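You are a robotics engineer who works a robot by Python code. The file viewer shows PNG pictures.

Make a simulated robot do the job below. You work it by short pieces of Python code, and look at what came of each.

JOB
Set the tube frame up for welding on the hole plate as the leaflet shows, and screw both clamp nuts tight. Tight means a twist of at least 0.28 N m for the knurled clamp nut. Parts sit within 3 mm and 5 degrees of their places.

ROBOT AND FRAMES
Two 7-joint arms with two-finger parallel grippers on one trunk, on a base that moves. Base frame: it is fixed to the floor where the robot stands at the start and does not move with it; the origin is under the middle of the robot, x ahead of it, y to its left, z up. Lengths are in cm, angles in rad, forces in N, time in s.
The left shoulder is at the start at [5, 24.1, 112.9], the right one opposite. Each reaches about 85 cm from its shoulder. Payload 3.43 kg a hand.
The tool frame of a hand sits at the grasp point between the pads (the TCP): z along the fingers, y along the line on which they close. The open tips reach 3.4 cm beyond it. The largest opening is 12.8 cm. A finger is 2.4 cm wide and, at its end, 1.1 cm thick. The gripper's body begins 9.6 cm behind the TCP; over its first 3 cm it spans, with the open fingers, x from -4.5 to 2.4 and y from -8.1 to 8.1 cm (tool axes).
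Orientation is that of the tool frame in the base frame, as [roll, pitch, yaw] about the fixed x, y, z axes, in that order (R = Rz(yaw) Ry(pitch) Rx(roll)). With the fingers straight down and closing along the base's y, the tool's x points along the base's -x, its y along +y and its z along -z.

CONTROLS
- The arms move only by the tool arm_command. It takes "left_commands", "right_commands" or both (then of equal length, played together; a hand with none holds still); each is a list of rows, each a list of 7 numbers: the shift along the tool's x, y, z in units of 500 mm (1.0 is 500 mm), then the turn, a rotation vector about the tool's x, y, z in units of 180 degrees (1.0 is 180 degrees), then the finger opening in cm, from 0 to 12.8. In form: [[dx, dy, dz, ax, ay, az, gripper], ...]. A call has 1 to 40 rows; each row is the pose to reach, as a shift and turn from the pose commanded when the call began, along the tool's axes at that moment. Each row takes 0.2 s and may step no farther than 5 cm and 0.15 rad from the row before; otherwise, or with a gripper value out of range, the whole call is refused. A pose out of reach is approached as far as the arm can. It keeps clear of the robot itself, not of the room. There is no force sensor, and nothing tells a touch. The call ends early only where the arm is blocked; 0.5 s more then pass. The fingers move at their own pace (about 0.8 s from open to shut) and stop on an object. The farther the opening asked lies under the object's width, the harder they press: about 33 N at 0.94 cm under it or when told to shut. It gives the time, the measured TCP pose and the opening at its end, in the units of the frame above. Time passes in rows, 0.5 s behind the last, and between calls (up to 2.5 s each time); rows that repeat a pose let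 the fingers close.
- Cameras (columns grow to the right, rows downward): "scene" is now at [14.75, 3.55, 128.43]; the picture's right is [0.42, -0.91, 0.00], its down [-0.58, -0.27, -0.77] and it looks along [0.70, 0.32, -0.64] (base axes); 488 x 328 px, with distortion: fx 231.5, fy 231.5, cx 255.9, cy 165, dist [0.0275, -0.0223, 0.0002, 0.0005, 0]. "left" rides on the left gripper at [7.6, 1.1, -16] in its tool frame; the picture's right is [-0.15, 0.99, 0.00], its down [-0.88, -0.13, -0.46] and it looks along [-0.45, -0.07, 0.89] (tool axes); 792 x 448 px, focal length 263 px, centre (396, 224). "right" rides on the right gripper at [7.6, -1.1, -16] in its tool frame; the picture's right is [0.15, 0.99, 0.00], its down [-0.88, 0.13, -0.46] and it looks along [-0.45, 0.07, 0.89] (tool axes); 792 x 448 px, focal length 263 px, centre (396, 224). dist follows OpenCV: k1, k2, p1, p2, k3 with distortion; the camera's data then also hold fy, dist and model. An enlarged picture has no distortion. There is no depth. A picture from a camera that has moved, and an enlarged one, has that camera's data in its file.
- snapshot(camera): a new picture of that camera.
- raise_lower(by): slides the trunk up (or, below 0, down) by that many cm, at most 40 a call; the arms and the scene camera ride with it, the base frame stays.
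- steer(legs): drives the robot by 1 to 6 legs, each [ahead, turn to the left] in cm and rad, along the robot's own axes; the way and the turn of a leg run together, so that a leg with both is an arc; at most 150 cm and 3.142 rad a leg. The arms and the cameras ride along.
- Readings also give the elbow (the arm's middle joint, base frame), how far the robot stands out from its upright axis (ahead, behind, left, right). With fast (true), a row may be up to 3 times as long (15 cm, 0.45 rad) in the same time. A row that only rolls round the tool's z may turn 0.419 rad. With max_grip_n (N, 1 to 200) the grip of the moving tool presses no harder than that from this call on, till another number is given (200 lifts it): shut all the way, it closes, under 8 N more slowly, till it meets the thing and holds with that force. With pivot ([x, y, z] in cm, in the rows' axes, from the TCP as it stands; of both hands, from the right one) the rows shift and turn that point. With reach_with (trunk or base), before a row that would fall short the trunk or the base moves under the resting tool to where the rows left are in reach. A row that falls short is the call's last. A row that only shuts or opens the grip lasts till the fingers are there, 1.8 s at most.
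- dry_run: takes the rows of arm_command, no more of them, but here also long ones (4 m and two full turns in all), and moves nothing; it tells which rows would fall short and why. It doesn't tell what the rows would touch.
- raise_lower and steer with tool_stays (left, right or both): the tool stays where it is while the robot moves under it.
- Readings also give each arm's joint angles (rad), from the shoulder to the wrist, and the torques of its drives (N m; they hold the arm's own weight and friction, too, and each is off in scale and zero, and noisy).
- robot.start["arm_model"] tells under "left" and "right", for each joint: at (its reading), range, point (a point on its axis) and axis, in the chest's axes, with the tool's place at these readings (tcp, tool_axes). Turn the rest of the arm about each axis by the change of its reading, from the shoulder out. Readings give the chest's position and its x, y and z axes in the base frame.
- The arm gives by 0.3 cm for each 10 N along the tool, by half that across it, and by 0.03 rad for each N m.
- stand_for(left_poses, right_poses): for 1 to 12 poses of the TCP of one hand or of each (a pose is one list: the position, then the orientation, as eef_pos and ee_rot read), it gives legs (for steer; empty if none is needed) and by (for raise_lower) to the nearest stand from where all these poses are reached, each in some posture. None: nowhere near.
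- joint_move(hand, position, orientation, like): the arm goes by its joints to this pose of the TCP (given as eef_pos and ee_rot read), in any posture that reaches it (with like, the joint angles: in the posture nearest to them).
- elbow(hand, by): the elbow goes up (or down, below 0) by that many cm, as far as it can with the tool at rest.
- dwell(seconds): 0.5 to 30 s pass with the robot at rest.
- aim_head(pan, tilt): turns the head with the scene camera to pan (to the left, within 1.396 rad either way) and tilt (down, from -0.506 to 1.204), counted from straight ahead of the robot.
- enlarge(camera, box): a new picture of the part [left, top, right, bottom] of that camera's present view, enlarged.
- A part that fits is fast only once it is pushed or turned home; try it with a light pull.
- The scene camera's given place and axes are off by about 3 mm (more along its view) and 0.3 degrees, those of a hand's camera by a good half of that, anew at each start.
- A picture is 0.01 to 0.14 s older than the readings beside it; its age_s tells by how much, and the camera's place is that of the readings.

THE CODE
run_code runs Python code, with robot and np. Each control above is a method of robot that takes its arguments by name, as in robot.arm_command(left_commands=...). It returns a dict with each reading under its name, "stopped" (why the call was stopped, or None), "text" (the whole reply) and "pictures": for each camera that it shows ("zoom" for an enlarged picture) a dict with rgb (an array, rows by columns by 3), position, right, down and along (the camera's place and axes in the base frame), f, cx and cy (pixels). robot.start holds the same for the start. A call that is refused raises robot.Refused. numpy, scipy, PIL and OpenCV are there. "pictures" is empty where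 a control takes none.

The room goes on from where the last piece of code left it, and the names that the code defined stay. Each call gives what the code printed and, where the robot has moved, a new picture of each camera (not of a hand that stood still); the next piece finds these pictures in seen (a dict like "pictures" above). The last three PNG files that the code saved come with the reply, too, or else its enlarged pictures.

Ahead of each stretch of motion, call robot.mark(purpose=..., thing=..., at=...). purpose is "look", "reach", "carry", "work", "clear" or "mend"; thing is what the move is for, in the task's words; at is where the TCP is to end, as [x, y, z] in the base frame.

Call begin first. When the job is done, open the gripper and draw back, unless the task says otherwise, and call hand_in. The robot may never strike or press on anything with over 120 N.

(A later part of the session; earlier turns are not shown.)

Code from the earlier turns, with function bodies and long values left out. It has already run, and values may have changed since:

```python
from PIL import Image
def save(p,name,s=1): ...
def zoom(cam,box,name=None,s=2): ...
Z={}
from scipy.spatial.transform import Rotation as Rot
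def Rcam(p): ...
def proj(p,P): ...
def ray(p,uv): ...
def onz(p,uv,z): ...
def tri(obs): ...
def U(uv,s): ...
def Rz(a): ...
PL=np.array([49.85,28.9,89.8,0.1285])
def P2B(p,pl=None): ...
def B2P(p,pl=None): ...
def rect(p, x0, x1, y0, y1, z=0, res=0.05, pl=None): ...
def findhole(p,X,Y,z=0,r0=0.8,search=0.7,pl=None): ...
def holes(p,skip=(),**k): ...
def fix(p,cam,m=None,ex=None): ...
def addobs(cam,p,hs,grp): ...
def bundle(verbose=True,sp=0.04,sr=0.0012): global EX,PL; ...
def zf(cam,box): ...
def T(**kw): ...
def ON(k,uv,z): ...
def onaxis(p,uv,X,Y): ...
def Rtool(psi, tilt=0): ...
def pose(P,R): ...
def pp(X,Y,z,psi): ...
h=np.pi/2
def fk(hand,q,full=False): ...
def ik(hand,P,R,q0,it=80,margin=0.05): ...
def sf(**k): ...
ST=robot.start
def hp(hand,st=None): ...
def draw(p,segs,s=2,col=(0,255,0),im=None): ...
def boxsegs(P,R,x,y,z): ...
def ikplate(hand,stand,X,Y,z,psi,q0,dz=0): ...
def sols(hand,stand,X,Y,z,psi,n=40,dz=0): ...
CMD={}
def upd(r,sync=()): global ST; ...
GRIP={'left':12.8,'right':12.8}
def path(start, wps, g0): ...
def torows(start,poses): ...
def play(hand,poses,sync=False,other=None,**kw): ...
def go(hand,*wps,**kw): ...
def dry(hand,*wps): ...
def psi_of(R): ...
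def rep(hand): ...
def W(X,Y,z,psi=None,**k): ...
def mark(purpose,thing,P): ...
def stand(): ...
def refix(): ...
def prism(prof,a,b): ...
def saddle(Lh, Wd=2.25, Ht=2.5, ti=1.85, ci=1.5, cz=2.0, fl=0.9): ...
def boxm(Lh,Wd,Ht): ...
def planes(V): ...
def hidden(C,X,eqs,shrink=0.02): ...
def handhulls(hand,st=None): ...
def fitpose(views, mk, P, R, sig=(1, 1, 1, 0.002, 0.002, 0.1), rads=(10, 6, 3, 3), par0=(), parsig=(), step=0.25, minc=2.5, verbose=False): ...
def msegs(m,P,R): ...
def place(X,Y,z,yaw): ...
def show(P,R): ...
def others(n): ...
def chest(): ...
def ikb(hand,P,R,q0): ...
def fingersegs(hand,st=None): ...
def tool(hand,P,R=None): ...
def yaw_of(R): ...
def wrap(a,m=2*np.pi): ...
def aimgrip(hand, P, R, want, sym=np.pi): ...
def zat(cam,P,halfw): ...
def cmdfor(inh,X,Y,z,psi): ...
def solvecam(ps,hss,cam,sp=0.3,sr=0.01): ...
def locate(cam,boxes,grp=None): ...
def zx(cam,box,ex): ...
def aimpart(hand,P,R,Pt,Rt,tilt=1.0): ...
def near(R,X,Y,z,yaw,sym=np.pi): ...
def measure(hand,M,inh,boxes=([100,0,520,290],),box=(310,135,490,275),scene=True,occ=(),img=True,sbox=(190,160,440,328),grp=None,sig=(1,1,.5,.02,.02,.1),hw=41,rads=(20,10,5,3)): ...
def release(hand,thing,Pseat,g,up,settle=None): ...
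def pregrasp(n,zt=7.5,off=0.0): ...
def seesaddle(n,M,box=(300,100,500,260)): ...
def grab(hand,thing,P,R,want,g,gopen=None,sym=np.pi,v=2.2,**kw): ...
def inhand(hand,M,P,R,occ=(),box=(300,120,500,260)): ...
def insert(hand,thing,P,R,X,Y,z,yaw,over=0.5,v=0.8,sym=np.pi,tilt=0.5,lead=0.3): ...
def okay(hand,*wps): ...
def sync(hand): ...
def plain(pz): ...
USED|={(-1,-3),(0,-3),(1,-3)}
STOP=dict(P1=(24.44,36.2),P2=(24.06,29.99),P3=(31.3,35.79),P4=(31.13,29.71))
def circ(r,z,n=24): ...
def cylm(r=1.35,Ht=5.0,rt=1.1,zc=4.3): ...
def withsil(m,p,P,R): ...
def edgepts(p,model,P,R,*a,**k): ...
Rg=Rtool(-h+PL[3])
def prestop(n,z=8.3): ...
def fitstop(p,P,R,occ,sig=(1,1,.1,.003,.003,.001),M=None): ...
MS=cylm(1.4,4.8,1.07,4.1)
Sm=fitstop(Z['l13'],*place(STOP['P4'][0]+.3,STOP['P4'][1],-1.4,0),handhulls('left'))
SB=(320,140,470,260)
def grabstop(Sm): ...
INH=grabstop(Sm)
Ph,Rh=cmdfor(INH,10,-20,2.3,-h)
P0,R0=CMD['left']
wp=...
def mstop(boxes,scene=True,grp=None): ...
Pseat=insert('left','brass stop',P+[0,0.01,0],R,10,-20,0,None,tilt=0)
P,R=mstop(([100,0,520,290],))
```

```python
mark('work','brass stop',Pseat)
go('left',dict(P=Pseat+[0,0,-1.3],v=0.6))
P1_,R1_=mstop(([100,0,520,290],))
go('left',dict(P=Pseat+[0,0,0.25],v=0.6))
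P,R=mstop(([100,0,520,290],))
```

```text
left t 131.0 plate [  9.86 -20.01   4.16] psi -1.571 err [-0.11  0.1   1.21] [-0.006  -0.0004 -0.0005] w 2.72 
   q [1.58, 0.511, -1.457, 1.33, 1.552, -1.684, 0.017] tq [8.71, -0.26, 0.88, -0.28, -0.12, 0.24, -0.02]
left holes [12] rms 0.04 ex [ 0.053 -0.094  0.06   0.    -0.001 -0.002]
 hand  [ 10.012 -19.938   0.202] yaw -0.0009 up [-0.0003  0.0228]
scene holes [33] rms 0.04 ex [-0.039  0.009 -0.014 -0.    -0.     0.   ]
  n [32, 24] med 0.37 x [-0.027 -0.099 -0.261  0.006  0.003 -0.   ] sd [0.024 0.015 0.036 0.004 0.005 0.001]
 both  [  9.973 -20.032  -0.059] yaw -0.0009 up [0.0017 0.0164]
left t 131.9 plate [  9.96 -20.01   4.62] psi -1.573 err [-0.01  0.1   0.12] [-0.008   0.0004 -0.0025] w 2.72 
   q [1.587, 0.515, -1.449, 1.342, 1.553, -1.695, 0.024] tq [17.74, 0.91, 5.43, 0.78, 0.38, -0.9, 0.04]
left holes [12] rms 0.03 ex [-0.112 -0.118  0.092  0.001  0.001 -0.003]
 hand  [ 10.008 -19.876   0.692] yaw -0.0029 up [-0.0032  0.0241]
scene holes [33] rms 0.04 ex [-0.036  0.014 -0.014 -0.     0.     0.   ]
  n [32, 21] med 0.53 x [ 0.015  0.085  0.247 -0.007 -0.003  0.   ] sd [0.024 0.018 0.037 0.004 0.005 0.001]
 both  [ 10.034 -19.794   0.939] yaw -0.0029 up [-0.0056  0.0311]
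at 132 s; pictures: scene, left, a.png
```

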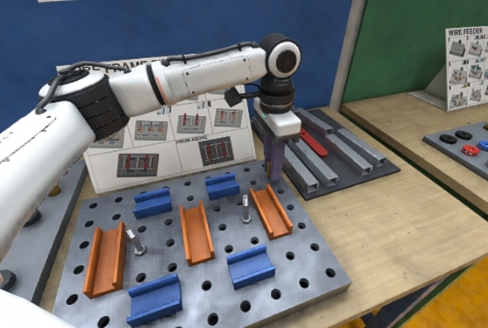

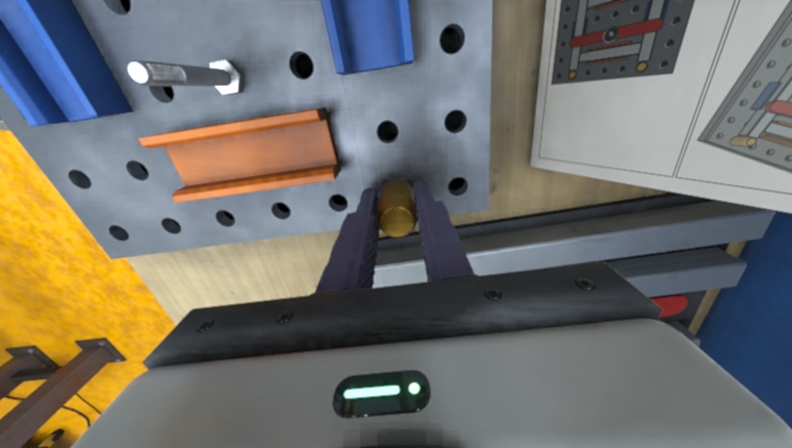

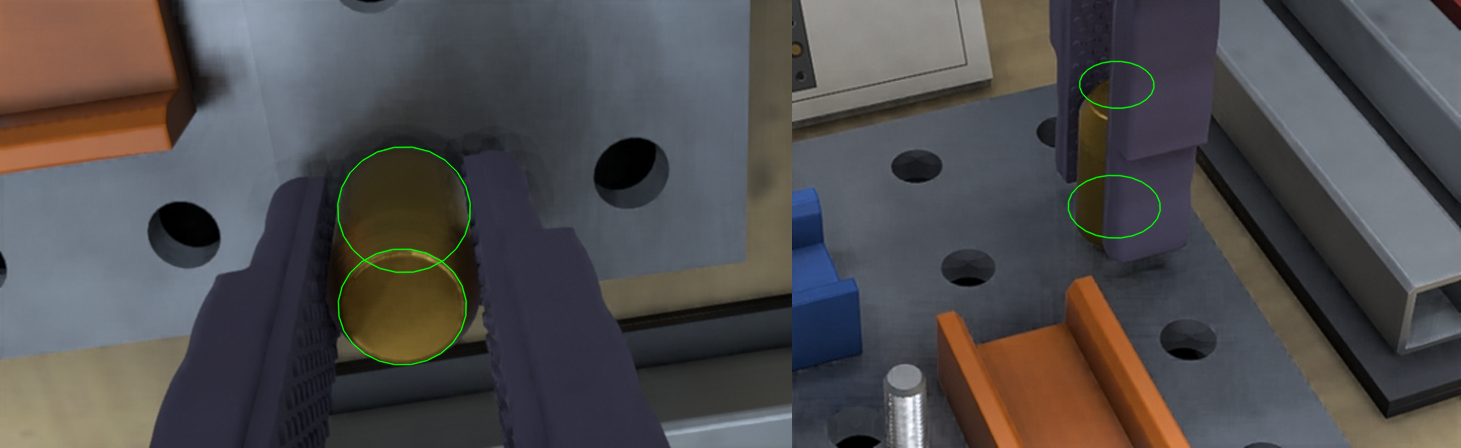

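```python
release('left','brass stop',Pseat+[0,0,-0.2],4.4,6.0)
USED|={(2,-4)}
Pg=prestop('P3'); mark('reach','brass stop',Pg)
wp=[dict(P=P2B([11,27,10]),R=Rg,r=12),dict(P=Pg)]
okay('left',*wp); go('left',*wp)
def seestop(n):
    p=zf('left',[310,125,490,265]); P,R=fitstop(p,*place(STOP[n][0]+.2,STOP[n][1],-1.4,0),handhulls('left')); print(show(P,R),tool('left',P).round(2))
    Image.fromarray(draw(p,msegs(withsil(MS,p,P,R),P,R)+fingersegs('left'),1)).save('a.png'); return P,R
Sm=seestop('P3')
```

```text
left t 133.6 plate [  9.86 -19.9   10.13] psi -1.573 err [-0.11  0.21  0.08] [-0.008   0.0004 -0.0025] w 4.42 
   q [1.689, 0.496, -1.428, 1.3, 1.62, -1.784, 0.016] tq [16.79, -0.54, 4.87, -0.26, 0.02, -0.09, -0.03]
left t 137.9 plate [31.22 35.72  8.2 ] psi -1.572 err [ 0.07 -0.07 -0.1 ] [-0.007   0.0026 -0.0015] w 4.42 
   q [1.419, 1.548, -1.089, 1.019, 1.395, -1.85, -1.356] tq [6.06, 2.99, 3.88, 1.43, 0.02, 0.11, 0.05]
  n [100] med 0.21 x [ 0.194  0.07  -0.045 -0.001 -0.002 -0.   ] sd [0.007 0.019 0.063 0.003 0.002 0.001]
[31.702 35.835 -1.445] yaw 0.0000 up [-0.0019  0.0011] [0.19 0.51 9.64]
at 138 s; pictures: scene, left, a.png
```

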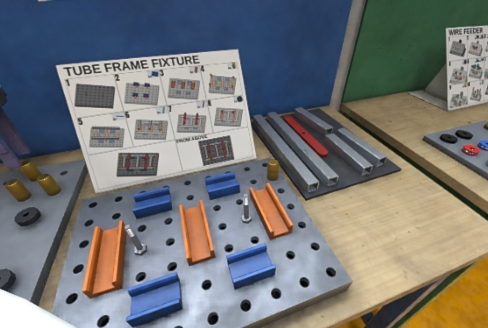

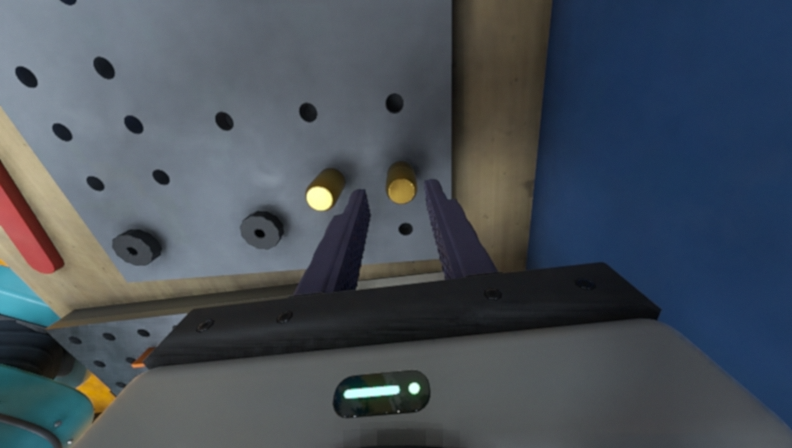

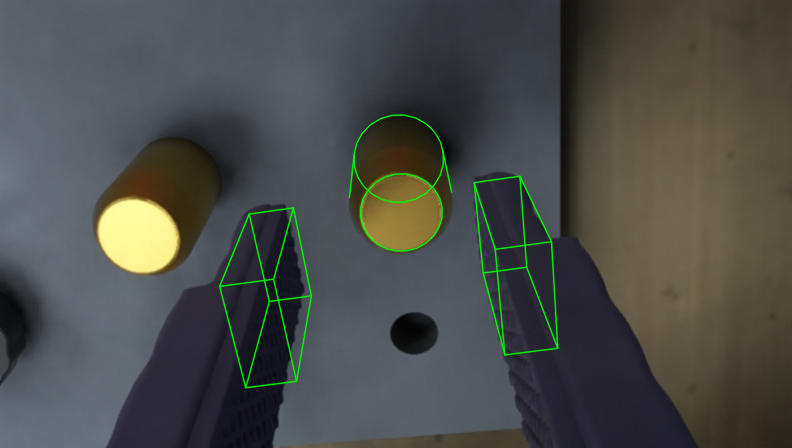

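```python
CMD['left']=(CMD['left'][0],Rot.from_rotvec(Rz(PL[3])@[-0.005,0.001,0]).as_matrix()@CMD['left'][1])
def aimgrip(hand,P,R,want,sym=np.pi):
    Pt,Rt=hp(hand); Pc,Rc=CMD[hand]
    dy=0 if sym is None else wrap(yaw_of(R)-yaw_of(Rt),sym); Rn=Rtool(yaw_of(Rc)+dy-np.pi)
    return Pc+(P-Pt)-Rn@np.array(want,float),Rn
def carried(hand,inh,ex):
    Pt,Rt=hp(hand); P=Pt+Rt@inh[0]; R=Rt@inh[1]; raw=robot.snapshot(camera=hand)['pictures'][hand]
    a=fix(raw,hand); b=fix(raw,hand,None,ex); D=Rcam(b).T@Rcam(a)
    return b['position']+D@(P-a['position']),D@R
def mstop(boxes,grp=None,scene=True):
    ex=locate('left',boxes,grp); P,R=carried('left',INH,ex); print(' carried',show(P,R)); p=zx('left',list(SB),ex)
    P,R=fitstop(p,P,R,handhulls('left'),sig=(.1,.1,.02,.002,.002,.001)); print(' fit',show(P,R))
    a=draw(p,msegs(withsil(MS,p,P,R),P,R),1)
    if scene:
        exs=locate('scene',[[50,150,360,328]]); ps=fix(zat('scene',P,41)['raw'],'scene',None,exs)
        b=draw(ps,msegs(withsil(MS,ps,P,R),P,R),448/ps['rgb'].shape[0])[:448]; a=np.hstack([a[:b.shape[0]],b])
    Image.fromarray(a).save('a.png'); return P,R
def grabstop(Sm):
    grab('left','brass stop',*Sm,(0,0.13,4.3),1.6,sym=None)
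    p=zf('left',list(SB)); P,R=fitstop(p,*Sm,handhulls('left'),sig=(1,1,.06,.003,.003,.001)); print(show(P,R),tool('left',P).round(2))
    Image.fromarray(draw(p,msegs(withsil(MS,p,P,R),P,R),1)).save('b.png')
    assert 2.45<ST['left_gripper_width']<2.95
    return tool('left',P,R)
INH=grabstop(Sm)
Ph,Rh=cmdfor(INH,-10,-20,2.3,-h); P0,R0=CMD['left']
wp=[dict(P=P0+[0,0,2.0],v=1.5),dict(P=P0+Rz(PL[3])@[-.5,0,8.4],r=3),dict(P=P2B([14,28,13.5]),R=Rh,r=10),dict(P=P2B([-6,-12,13.5]),r=5),dict(P=Ph+Rz(PL[3])@[0,0,2.5],r=2),dict(P=Ph,v=1.5)]
okay('left',*wp)
mark('carry','brass stop',Ph)
go('left',*wp)
P,R=mstop(([280,0,700,290],),grp='left15')
```

```text
left t 139.7 plate [31.62 36.08  3.09] psi -1.569 err [0.12 0.17 0.13] [-0.001  -0.0026  0.0015] w 2.72 
   q [1.295, 1.583, -1.178, 1.037, 1.517, -1.67, -1.349] tq [5.97, 4.1, 3.81, 0.38, 0.12, -0.5, -0.01]
  n [39] med 0.37 x [-0.077  0.085 -0.031 -0.002 -0.003 -0.   ] sd [0.013 0.02  0.046 0.002 0.003 0.001]
[31.636 35.929 -1.476] yaw 0.0000 up [-0.0045  0.0032] [-0.15  0.    4.57]
left t 145.0 plate [ -9.86 -19.76   6.45] psi -1.569 err [ 0.14  0.09 -0.42] [ 0.     -0.0006  0.0015] w 2.72 
   q [1.688, 0.347, -1.491, 1.782, 1.703, -1.665, 0.646] tq [15.24, 0.83, 6.26, -0.61, 0.08, 0.06, -0.04]
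left holes [11] rms 0.08 ex [-0.218 -0.05   0.035  0.001  0.001 -0.   ]
 carried [-10.054 -19.835   1.825] yaw 0.0005 up [-0.0029  0.0016]
  n [38] med 0.29 x [ 0.188 -0.197  0.006 -0.    -0.    -0.   ] sd [0.01  0.011 0.019 0.002 0.002 0.001]
 fit [ -9.893 -20.054   1.831] yaw 0.0005 up [-0.003   0.0017]
scene holes [33] rms 0.05 ex [-0.031  0.016 -0.039 -0.     0.     0.   ]
at 145 s; pictures: scene, left, b.png, a.png
```

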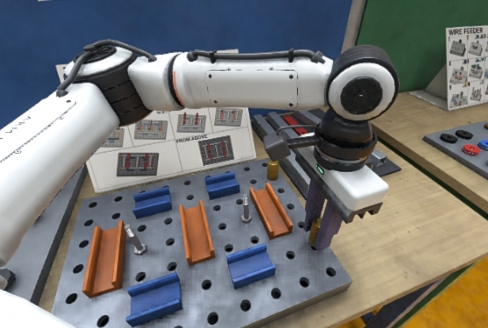

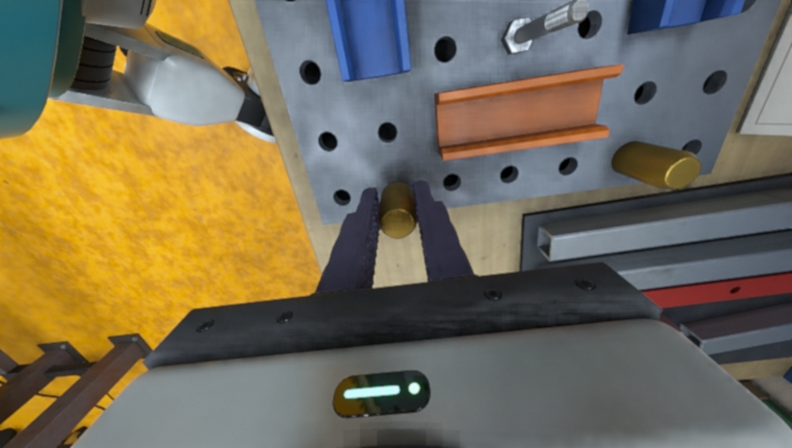

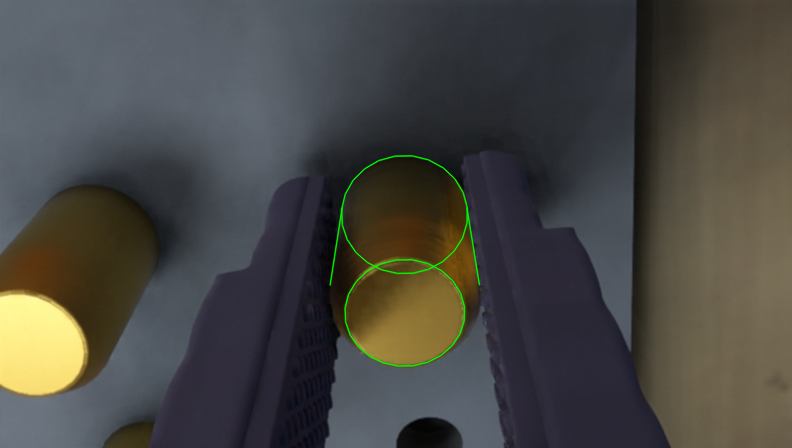

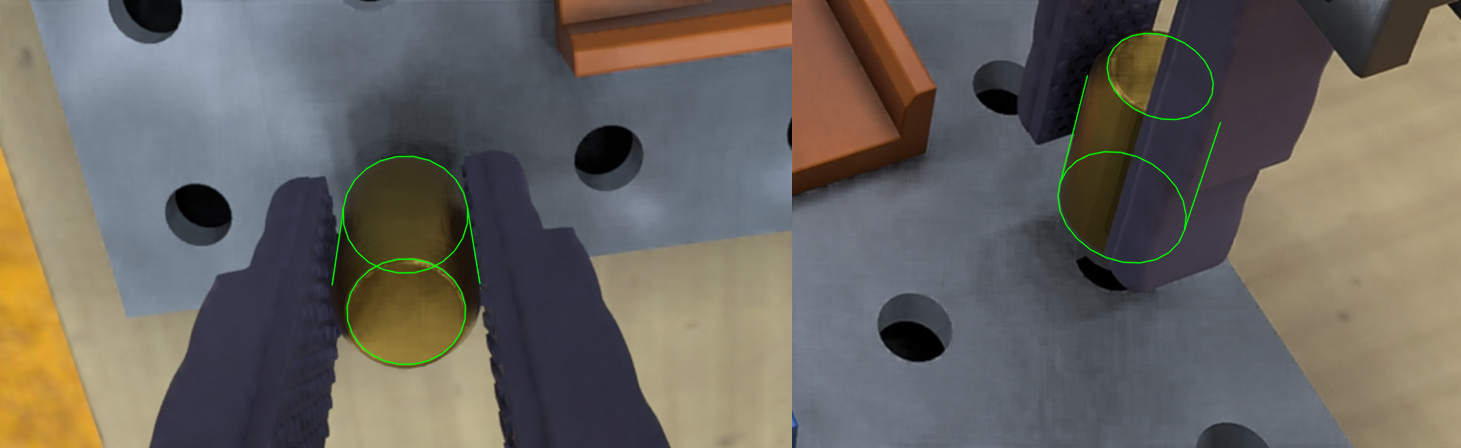

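```python
def incam(p,P,R): return Rcam(p)@(P-p['position']),Rcam(p)@R
def fromcam(p,inc): return p['position']+Rcam(p).T@inc[0],Rcam(p).T@inc[1]
ex=locate('left',([280,0,700,290],)); INC=incam(zx('left',list(SB),ex),P,R)
def mstop(boxes,grp=None,scene=True):
    ex=locate('left',boxes,grp); p=zx('left',list(SB),ex); P,R=fromcam(p,INC); print(' carried',show(P,R))
    P,R=fitstop(p,P,R,handhulls('left'),sig=(.1,.1,.02,.002,.002,.001)); print(' fit',show(P,R))
    a=draw(p,msegs(withsil(MS,p,P,R),P,R),1)
    if scene:
        exs=locate('scene',[[50,150,360,328]]); ps=fix(zat('scene',P,41)['raw'],'scene',None,exs)
        b=draw(ps,msegs(withsil(MS,ps,P,R),P,R),448/ps['rgb'].shape[0])[:448]; a=np.hstack([a[:b.shape[0]],b])
    Image.fromarray(a).save('a.png'); return P,R
Pseat=insert('left','brass stop',P,R,-10,-20,0,None,tilt=0,over=0.6,lead=0.2)
P,R=mstop(([280,0,700,290],))
```

```text
left holes [11] rms 0.08 ex [-0.219 -0.05   0.035  0.001  0.001 -0.   ]
left t 146.1 plate [-10.22 -19.7    4.59] psi -1.569 err [-0.1   0.1   0.16] [-0.011  -0.0026  0.0015] w 2.72 
   q [1.653, 0.353, -1.513, 1.808, 1.658, -1.632, 0.661] tq [13.8, -0.82, 4.79, 0.68, 1.27, -0.3, 0.03]
left holes [9] rms 0.07 ex [ 0.063  0.024 -0.073  0.002 -0.002 -0.001]
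 carried [-10.02  -20.05   -0.111] yaw 0.0015 up [-0.0044  0.0078]
  n [42] med 0.38 x [-0.02  -0.017  0.005 -0.     0.     0.   ] sd [0.011 0.012 0.019 0.002 0.002 0.001]
 fit [-10.042 -20.065  -0.106] yaw 0.0015 up [-0.0043  0.0081]
scene holes [32] rms 0.03 ex [-0.018  0.018 -0.018 -0.    -0.     0.   ]
at 146 s; pictures: scene, left, a.png
```

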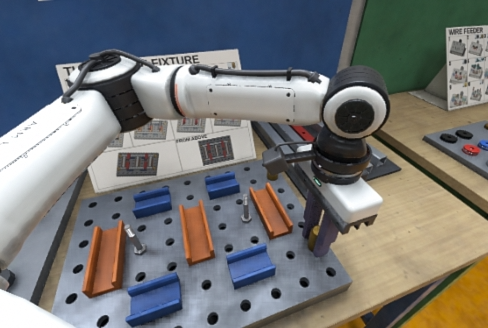

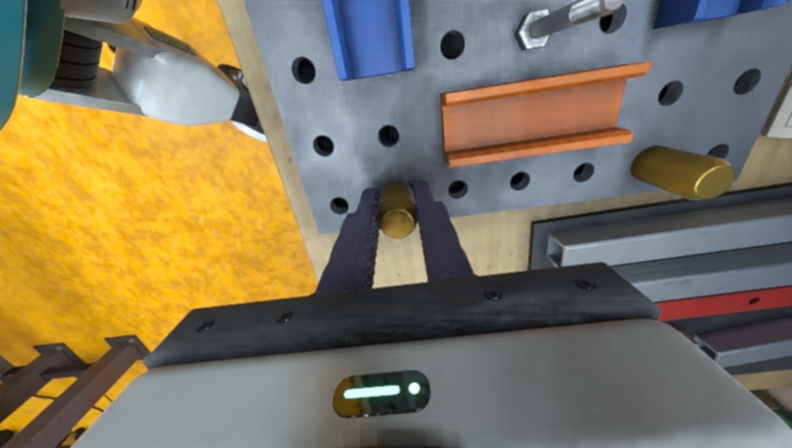

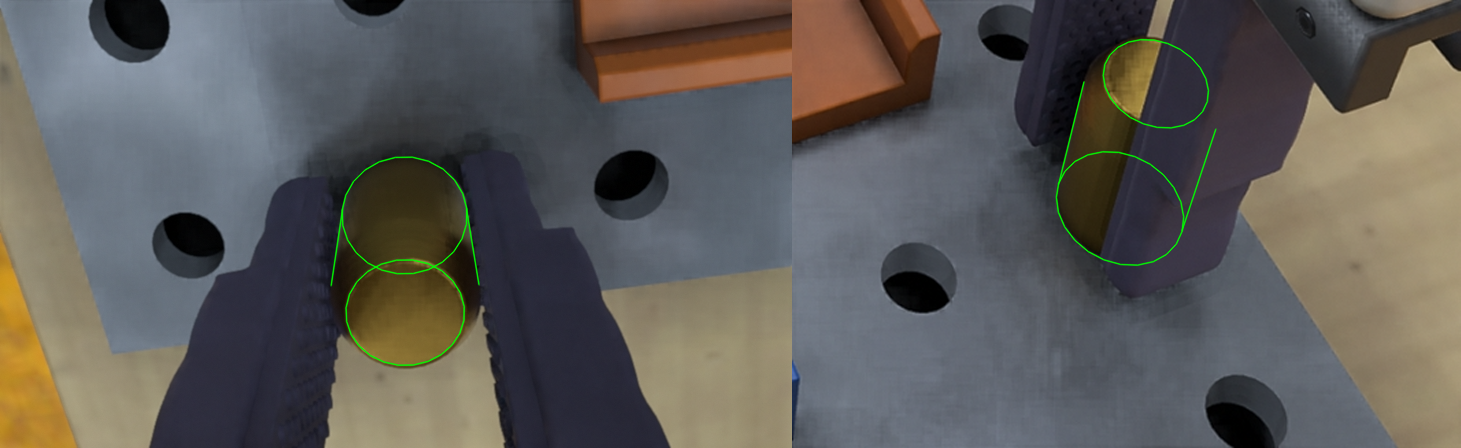

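```python
release('left','brass stop',Pseat+[0,0,-0.35],4.4,6.3)
USED|={(-2,-4)}
Pg=prestop('P1'); mark('reach','brass stop',Pg)
wp=[dict(P=P2B([-6,-12,13]),r=5),dict(P=P2B([12,25,12.5]),R=Rg,r=10),dict(P=Pg)]
okay('left',*wp); go('left',*wp)
Sm=seestop('P1')
```

```text
left t 148.3 plate [-10.02 -19.73  10.67] psi -1.569 err [ 0.09  0.07 -0.31] [0.006  0.0006 0.0015] w 4.42 
   q [1.756, 0.332, -1.443, 1.742, 1.782, -1.726, 0.639] tq [14.93, 0.25, 5.6, -1.18, 0.14, -0.11, 0.0]
left t 152.6 plate [24.25 36.19  8.43] psi -1.569 err [-0.04 -0.01  0.13] [0.004  0.0006 0.0015] w 4.42 
   q [1.286, 1.826, -1.1, 1.426, 1.611, -1.778, -1.18] tq [3.26, 4.67, 4.95, 0.13, -0.06, 0.09, 0.05]
  n [100] med 0.21 x [ 0.087 -0.127 -0.094 -0.001 -0.001 -0.   ] sd [0.007 0.019 0.065 0.003 0.002 0.001]
[24.71  36.063 -1.494] yaw -0.0000 up [-0.0009  0.0011] [-0.17  0.46  9.92]
at 153 s; pictures: scene, left, a.png
```

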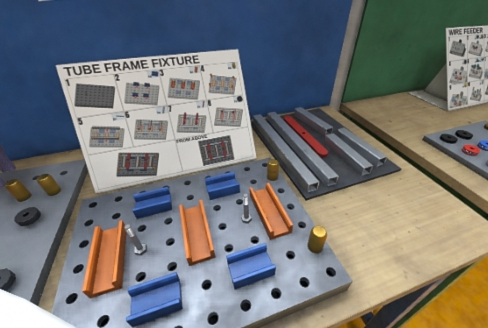

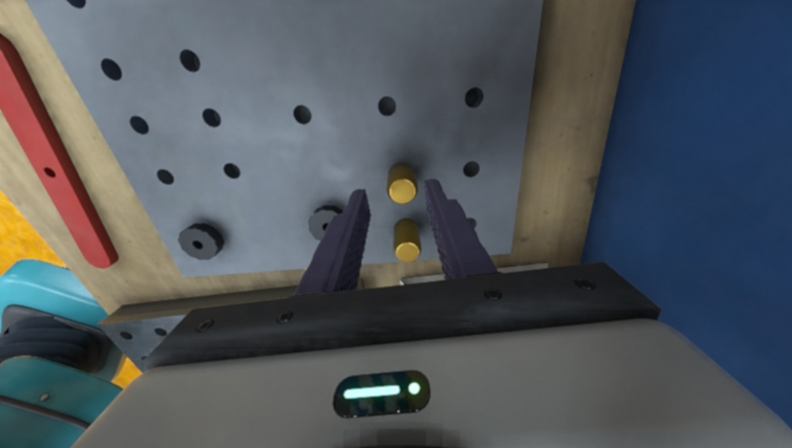

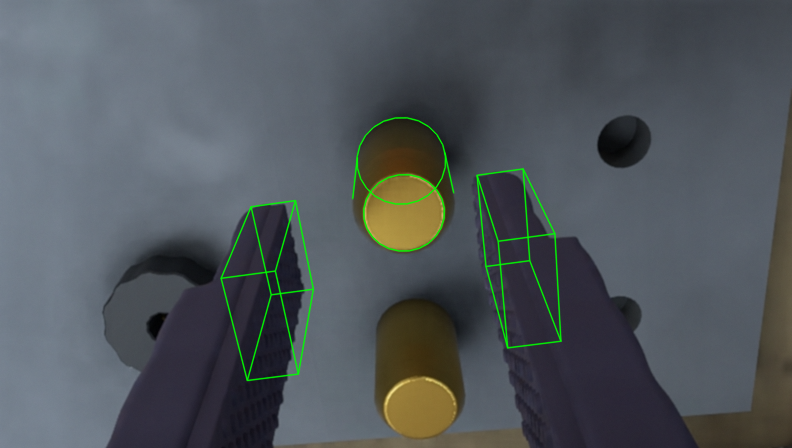

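```python
PAIRS={'left':[],'right':[]}
def notepair():
    for hd in PAIRS:
        raw=robot.snapshot(camera=hd)['pictures'][hd]; P,R=hp(hd)
        v=(R.T@(raw['position']-P),R.T@Rcam(raw).T)
        if not PAIRS[hd] or np.linalg.norm(PAIRS[hd][-1][0]-v[0])>1e-3: PAIRS[hd].append(v)
for hd in PAIRS:
    raw=robot.start['pictures'][hd]; P,R=hp(hd,robot.start); PAIRS[hd].append((R.T@(raw['position']-P),R.T@Rcam(raw).T))
notepair()
def grabstop(Sm):
    global INC
    grab('left','brass stop',*Sm,(0,0.13,4.3),1.6,sym=None); notepair()
    p=zf('left',list(SB)); P,R=fitstop(p,*Sm,handhulls('left'),sig=(1,1,.06,.003,.003,.001)); print(show(P,R),tool('left',P).round(2))
    Image.fromarray(draw(p,msegs(withsil(MS,p,P,R),P,R),1)).save('b.png'); INC=incam(p,P,R)
    assert 2.45<ST['left_gripper_width']<2.95
    return tool('left',P,R)
INH=grabstop(Sm)
Ph,Rh=cmdfor(INH,10,20,2.4,-h); P0,R0=CMD['left']
wp=[dict(P=P0+[0,0,2.0],v=1.5),dict(P=P0+Rz(PL[3])@[-.5,0,7.6],r=3),dict(P=Ph+Rz(PL[3])@[1,1.5,3.2],R=Rh,r=3),dict(P=Ph,v=1.5)]
okay('left',*wp)
mark('carry','brass stop',Ph)
go('left',*wp); notepair()
P,R=mstop(([100,100,520,290],),grp='left16')
print([v[0].round(2) for v in PAIRS['left']],[v[0].round(2) for v in PAIRS['right']])
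```

```text
left t 154.4 plate [24.67 36.03  2.62] psi -1.569 err [ 0.05 -0.04 -0.06] [ 0.004  -0.0006  0.0015] w 2.72 
   q [1.239, 1.841, -1.26, 1.452, 1.655, -1.574, -1.176] tq [3.29, 5.56, 4.56, 0.23, 0.28, -0.57, 0.02]
  n [36] med 0.23 x [-0.082  0.066  0.03   0.    -0.001  0.   ] sd [0.013 0.018 0.046 0.002 0.003 0.001]
[24.637 36.139 -1.464] yaw -0.0000 up [-0.0022  0.0009] [ 0.09 -0.03  4.08]
left t 157.1 plate [ 9.87 19.9   6.53] psi -1.569 err [-0.16 -0.01  0.05] [ 0.004  -0.0006  0.0015] w 2.72 
   q [1.307, 1.859, -1.108, 2.194, 1.752, -1.7, -0.436] tq [4.5, 3.48, 5.24, -1.25, 0.06, 0.05, -0.04]
left holes [10] rms 0.07 ex [-0.081 -0.079 -0.069  0.    -0.001 -0.001]
 carried [ 9.849 20.191  2.314] yaw -0.0010 up [-0.0002  0.0009]
  n [39] med 0.27 x [ 0.007  0.011  0.005  0.001 -0.     0.   ] sd [0.011 0.011 0.019 0.002 0.002 0.001]
 fit [ 9.857 20.201  2.319] yaw -0.0010 up [-0.0004  0.0003]
scene holes [33] rms 0.06 ex [-0.04   0.007 -0.009 -0.001  0.     0.   ]
[array([  7.53,   1.29, -15.78]), array([  7.53,   1.02, -15.92]), array([  7.59,   0.98, -15.99]), array([  7.67,   1.1 , -15.83])] [array([  7.7 ,  -1.1 , -15.77]), array([  7.59,  -1.18, -15.92]), array([  7.59,  -1.17, -15.92])]
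at 157 s; pictures: scene, left, b.png, a.png
```

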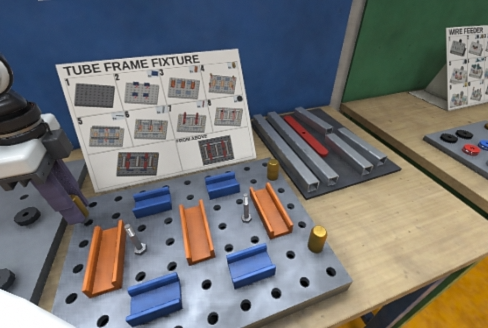

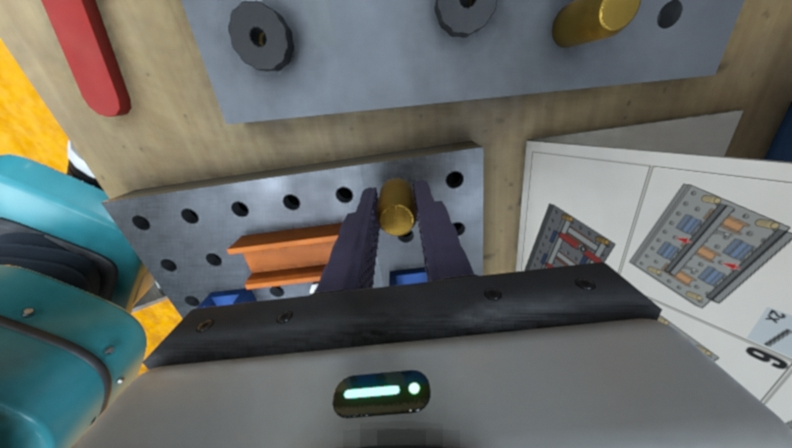

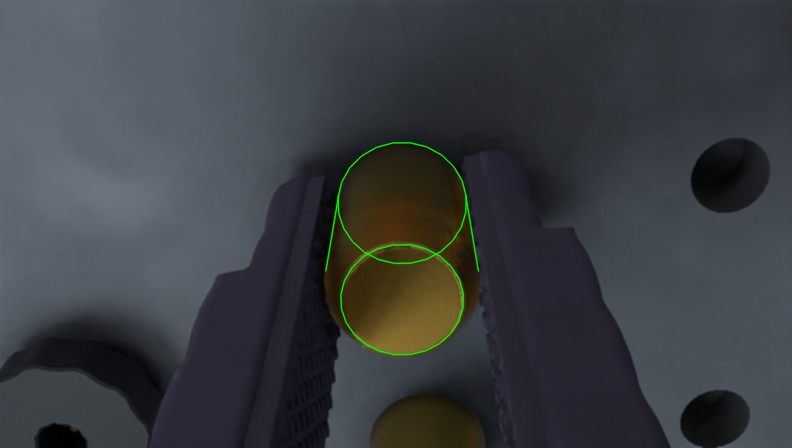

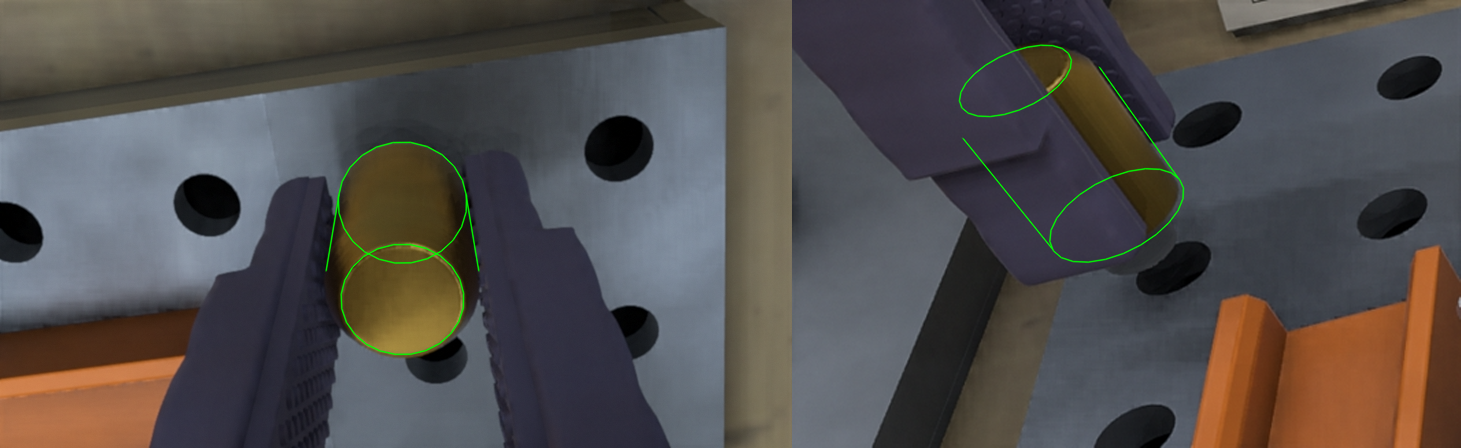

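```python
Pseat=insert('left','brass stop',P,R,10,20,0,None,tilt=0,over=0.6,lead=0.4)
notepair(); P,R=mstop(([100,100,520,290],))
assert B2P(P)[2]<0.25
release('left','brass stop',Pseat+[0,0,-0.15],4.4,5.6); notepair()
USED|={(2,4)}
Pg=prestop('P2')+Rz(PL[3])@[0.2,0,0]; mark('reach','brass stop',Pg)
wp=[dict(P=P2B([16,28,9.6]),R=Rg,r=5),dict(P=Pg)]
okay('left',*wp); go('left',*wp); notepair()
# take the tool's pose from the hand camera's own place, so that both share the same noise
def camtool(hand):
    t=np.array([7.6,1.1 if hand=='left' else -1.1,-15.95]); Rm=Rot.from_matrix([v[1] for v in PAIRS[hand]]).mean().as_matrix(); return t,Rm
_hp=hp
def hp(hand,st=None):
    if st is not None and st is not ST: return _hp(hand,st)
    raw=robot.snapshot(camera=hand)['pictures'][hand]; t,Rm=camtool(hand)
    R=Rot.from_matrix(Rcam(raw).T@Rm.T).as_matrix(); return raw['position']-R@t,R
print(np.mean([v[0] for v in PAIRS['left']],0),camtool('left')[1].T.round(3),camtool('right')[1].T.round(3))
Sm=seestop('P2')
```

```text
left t 158.4 plate [ 9.98 19.76  4.08] psi -1.571 err [-0.2   0.05  0.51] [ 0.001   0.0016 -0.0005] w 2.72 
   q [1.265, 1.862, -1.169, 2.197, 1.705, -1.609, -0.445] tq [0.73, 2.72, 1.8, -0.99, -0.6, 0.01, 0.09]
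left holes [9] rms 0.05 ex [-0.133 -0.051 -0.05   0.001  0.001 -0.001]
 carried [10.038 19.959 -0.164] yaw -0.0021 up [-0.0014  0.0032]
  n [40] med 0.37 x [ 0.001 -0.006  0.002 -0.001  0.    -0.   ] sd [0.011 0.011 0.019 0.002 0.002 0.001]
 fit [10.039 19.953 -0.162] yaw -0.0021 up [-0.001   0.0037]
scene holes [31] rms 0.04 ex [-0.026  0.015 -0.018 -0.    -0.     0.   ]
left t 160.3 plate [10.16 19.78  9.58] psi -1.571 err [-0.02  0.07 -0.04] [ 0.001   0.0016 -0.0005] w 4.43 
   q [1.314, 1.819, -1.0, 2.152, 1.805, -1.805, -0.422] tq [4.04, 2.53, 4.66, -0.89, 0.04, -0.13, 0.04]
left t 162.1 plate [24.15 30.18  8.23] psi -1.573 err [ 0.04  0.19 -0.07] [ 0.001   0.0036 -0.0025] w 4.43 
   q [1.267, 1.74, -1.054, 1.513, 1.611, -1.794, -1.011] tq [4.66, 4.91, 5.37, 0.33, -0.04, 0.09, 0.05]
[  7.55671043   1.09779591 -15.89422343] [[-0.147  0.989  0.001]
 [-0.881 -0.13  -0.456]
 [-0.451 -0.067  0.89 ]] [[ 0.148  0.989  0.   ]
 [-0.88   0.132 -0.456]
 [-0.451  0.067  0.89 ]]
  n [99] med 0.17 x [ 0.158  0.095 -0.021 -0.    -0.001  0.   ] sd [0.007 0.019 0.064 0.003 0.002 0.001]
[24.429 30.064 -1.421] yaw 0.0000 up [-0.001   0.0006] [-0.08  0.25  9.75]
at 162 s; pictures: scene, left, a.png
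```

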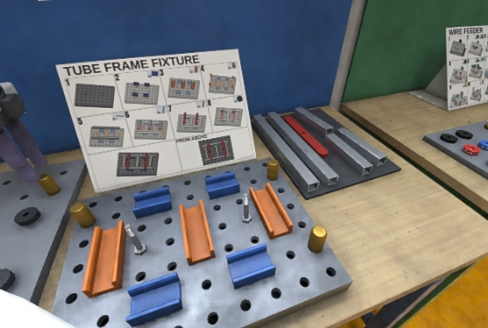

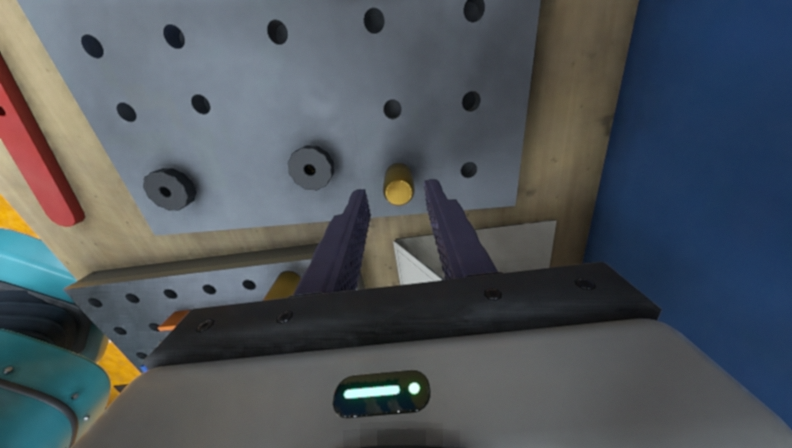

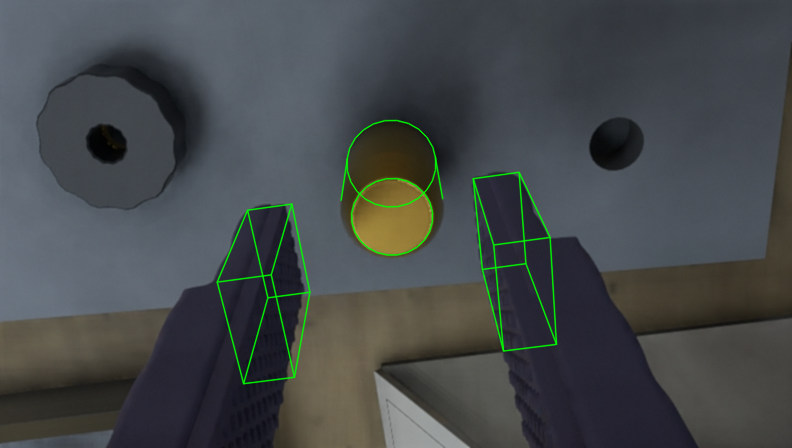

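```python
def notepair():
    for hd in PAIRS:
        raw=robot.snapshot(camera=hd)['pictures'][hd]; P,R=_hp(hd)
        v=(R.T@(raw['position']-P),R.T@Rcam(raw).T)
        if not PAIRS[hd] or np.linalg.norm(PAIRS[hd][-1][0]-v[0])>3e-2: PAIRS[hd].append(v)
INH=grabstop(Sm)
Ph,Rh=cmdfor(INH,-10,20,2.4,-h); P0,R0=CMD['left']
wp=[dict(P=P0+[0,0,2.0],v=1.5),dict(P=P0+Rz(PL[3])@[-.5,0,7.4],r=3),dict(P=P2B([9,26,11]),R=Rh)]
okay('left',*wp)
mark('carry','brass stop',Ph)
go('left',*wp)
r=upd(robot.steer(legs=[[0,float(0.25-stand()[2])]],tool_stays='left'),sync=('right',)); print(stand()); rep('left'); notepair()
```

```text
left t 163.9 plate [24.24 29.93  2.85] psi -1.570 err [0.04 0.01 0.  ] [ 0.0027 -0.001   0.001 ] w 2.71 
   q [1.197, 1.77, -1.18, 1.555, 1.641, -1.599, -1.0] tq [4.64, 5.34, 4.88, 0.24, 0.28, -0.4, 0.03]
  n [39] med 0.29 x [-0.102 -0.049 -0.033 -0.002 -0.002  0.   ] sd [0.012 0.018 0.047 0.002 0.002 0.001]
[24.322 30.029 -1.454] yaw 0.0000 up [-0.0025  0.0025] [0.08 0.07 4.3 ]
left t 166.2 plate [ 8.77 26.09 10.98] psi -1.572 err [-0.23  0.09 -0.02] [ 0.0038  0.0024 -0.0013] w 2.71 
   q [1.304, 2.058, -1.002, 2.161, 1.862, -1.773, -0.634] tq [1.84, 2.81, 5.28, -1.96, 0.09, -0.11, -0.03]
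[-41.261   5.877   0.25 ]
left t 175.1 plate [ 8.85 26.2  10.9 ] psi -1.567 err [-0.15  0.2  -0.1 ] [ 0.004  -0.0019  0.0043] w 2.71 
   q [1.543, 0.213, -1.157, 1.213, 1.389, -1.941, -0.86] tq [18.62, 0.22, 4.97, 1.52, -0.04, 0.01, 0.06]
at 175 s; pictures: scene, right, left, b.png
```

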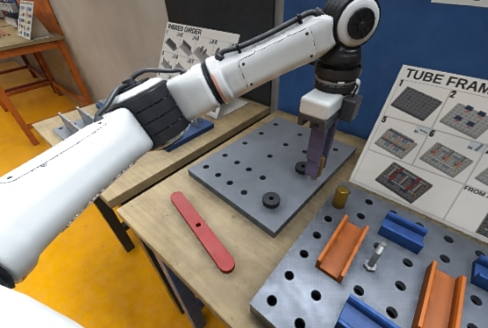

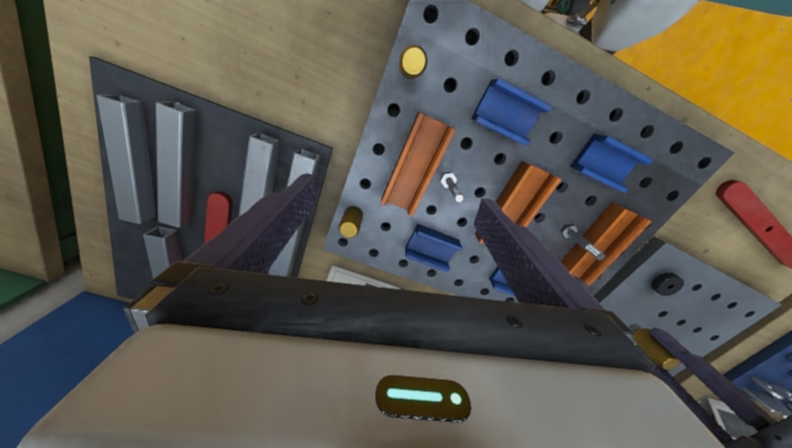

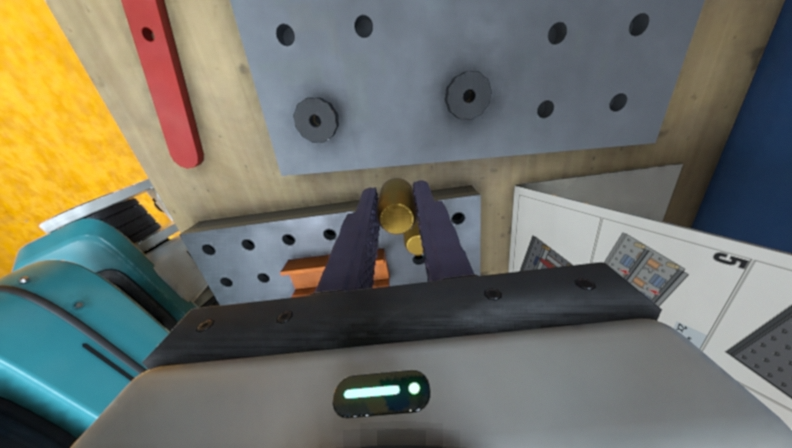

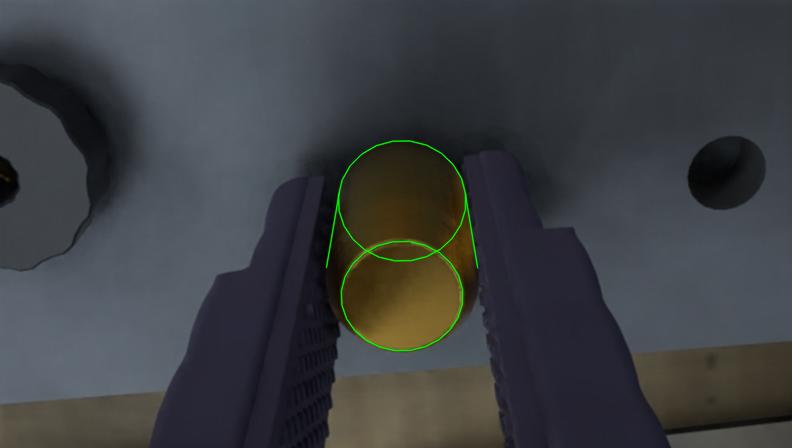

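```python
exR=locate('right',([320,0,740,300],),'right17')
Z['r17_t']=zx('right',[70,70,340,290],exR); save(Z['r17_t'],'c.png',1.5)
exL=locate('left',([170,170,500,300],),'left17'); Z['l17_n']=zx('left',[280,55,510,160],exL)
def sync(hand):
    P,R=hp(hand); P2,R2=_hp(hand); CMD[hand]=((P+P2)/2,Rot.from_matrix([R,R2]).mean().as_matrix())
sync('left')
wp=[dict(P=Ph+Rz(PL[3])@[1,.5,3.0],R=Rh,r=3),dict(P=Ph,v=1.5)]
okay('left',*wp)
mark('carry','brass stop',Ph)
go('left',*wp); notepair()
P,R=mstop(([280,100,700,290],),grp='left18',scene=False)
```

```text
right holes [32] rms 0.05 ex [ 0.086 -0.124  0.041 -0.001 -0.002 -0.001]
left holes [8] rms 0.12 ex [-0.134  0.021  0.073  0.     0.    -0.001]
left t 177.2 plate [-10.19  19.85   6.69] psi -1.573 err [-0.12 -0.07 -0.01] [-0.0014 -0.0022 -0.0024] w 2.71 
   q [1.653, 0.445, -1.435, 2.079, 1.719, -1.682, -0.18] tq [13.6, 0.31, 5.74, -0.81, 0.07, -0.01, -0.03]
left holes [8] rms 0.05 ex [-0.196 -0.075  0.072  0.    -0.001 -0.001]
 carried [-10.322  19.995   2.286] yaw -0.0026 up [-0.0021  0.0061]
  n [64] med 0.4 x [ 0.013  0.013  0.    -0.    -0.    -0.   ] sd [0.008 0.011 0.019 0.002 0.002 0.001]
 fit [-10.308  20.007   2.286] yaw -0.0026 up [-0.0021  0.0063]
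at 177 s; pictures: scene, left, c.png, a.png
```

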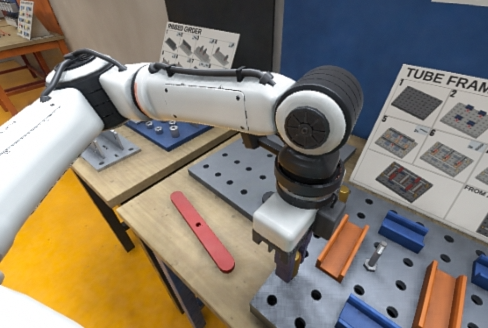

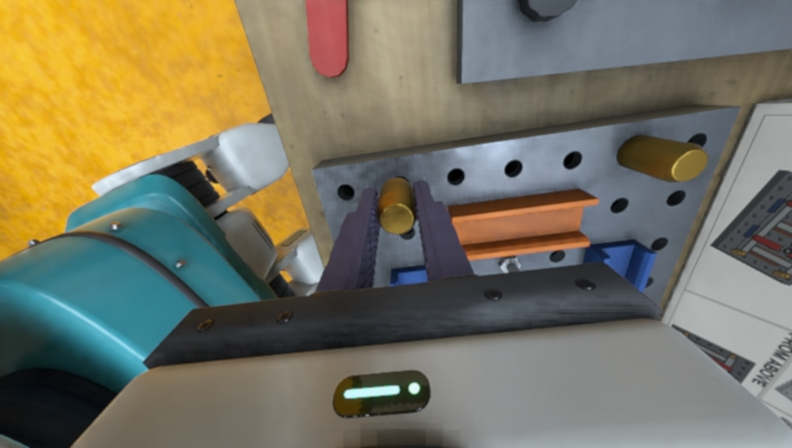

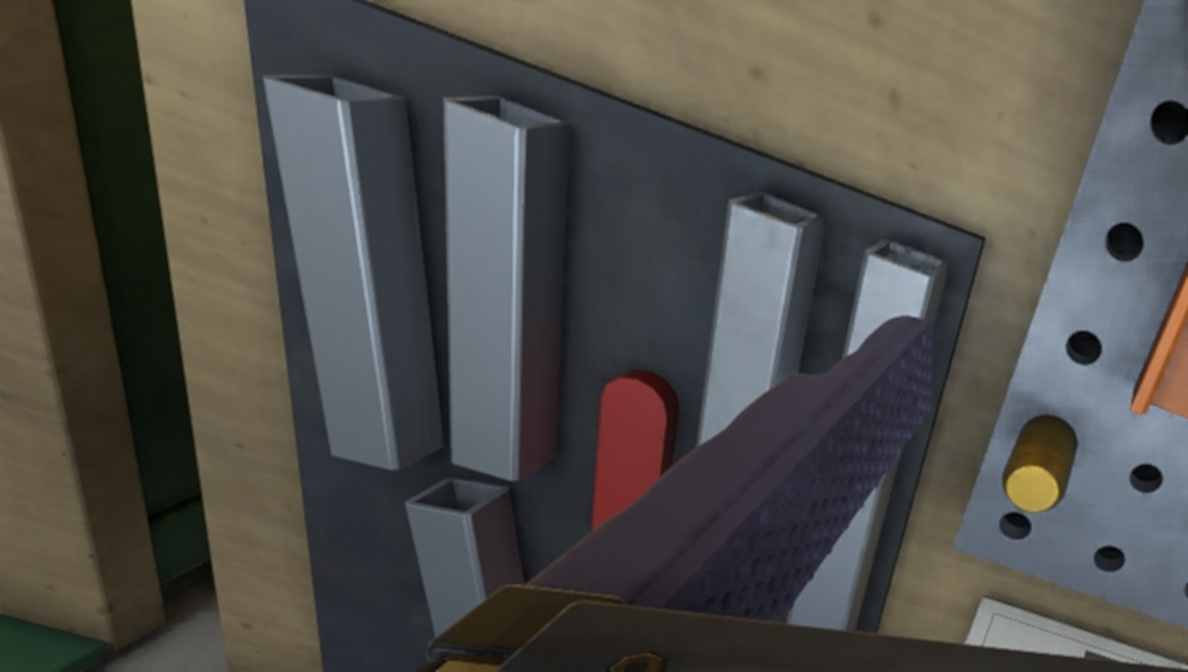

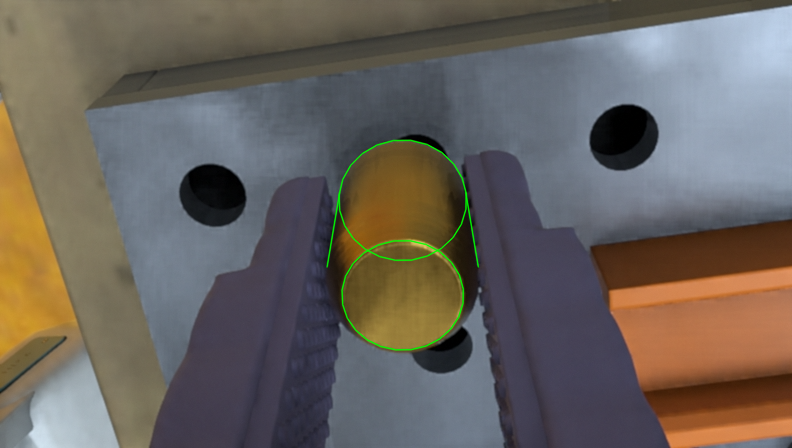

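```python
Pseat=insert('left','brass stop',P,R,-10,20,0,None,tilt=0.5,over=0.6,lead=0.4)
notepair(); P,R=mstop(([280,100,700,290],),scene=False)
assert B2P(P)[2]<0.25
USED|={(-2,4)}
c,A=chest(); Pp=c+A@np.array([35,27,-7.]); Ps=Pseat+[0,0,-0.15]; Rn=CMD['left'][1]
mark('clear','brass stop',Pp)
ps=[(Ps,Rn,GRIP['left']),(Ps,Rn,4.6)]+path((Ps,Rn),[dict(P=Ps+[0,0,8],v=3,r=3),dict(P=Pp)],4.6)
t=robot.dry_run(left_commands=torows(CMD['left'],ps))['text']; print(t); assert t.startswith('every')
play('left',ps); notepair()
```

```text
left t 178.4 plate [-9.86 19.76  4.35] psi -1.576 err [-0.09 -0.14  0.53] [-0.0038 -0.0006 -0.0053] w 2.71 
   q [1.607, 0.442, -1.475, 2.073, 1.656, -1.655, -0.194] tq [10.06, 0.94, 2.32, -0.65, -0.85, 0.27, -0.03]
left holes [7] rms 0.04 ex [-0.168 -0.129  0.066  0.    -0.001 -0.002]
 carried [-9.966 19.95  -0.073] yaw -0.0048 up [0.001  0.0058]
  n [65] med 0.3 x [ 0.007 -0.    -0.004 -0.001  0.    -0.   ] sd [0.007 0.011 0.019 0.002 0.002 0.001]
 fit [-9.96  19.949 -0.076] yaw -0.0048 up [0.0015 0.0067]
every row is in reach
left t 181.5 plate [-14.22  40.76  16.91] psi -1.575 err [-0.04 -0.02 -0.11] [-0.0049  0.0009 -0.0038] w 4.65 
   q [1.878, 1.091, -1.346, 2.086, 1.96, -1.922, -0.747] tq [10.45, -2.2, 4.02, -1.53, -0.07, -0.09, 0.05]
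at 181 s; pictures: scene, left, a.png
```

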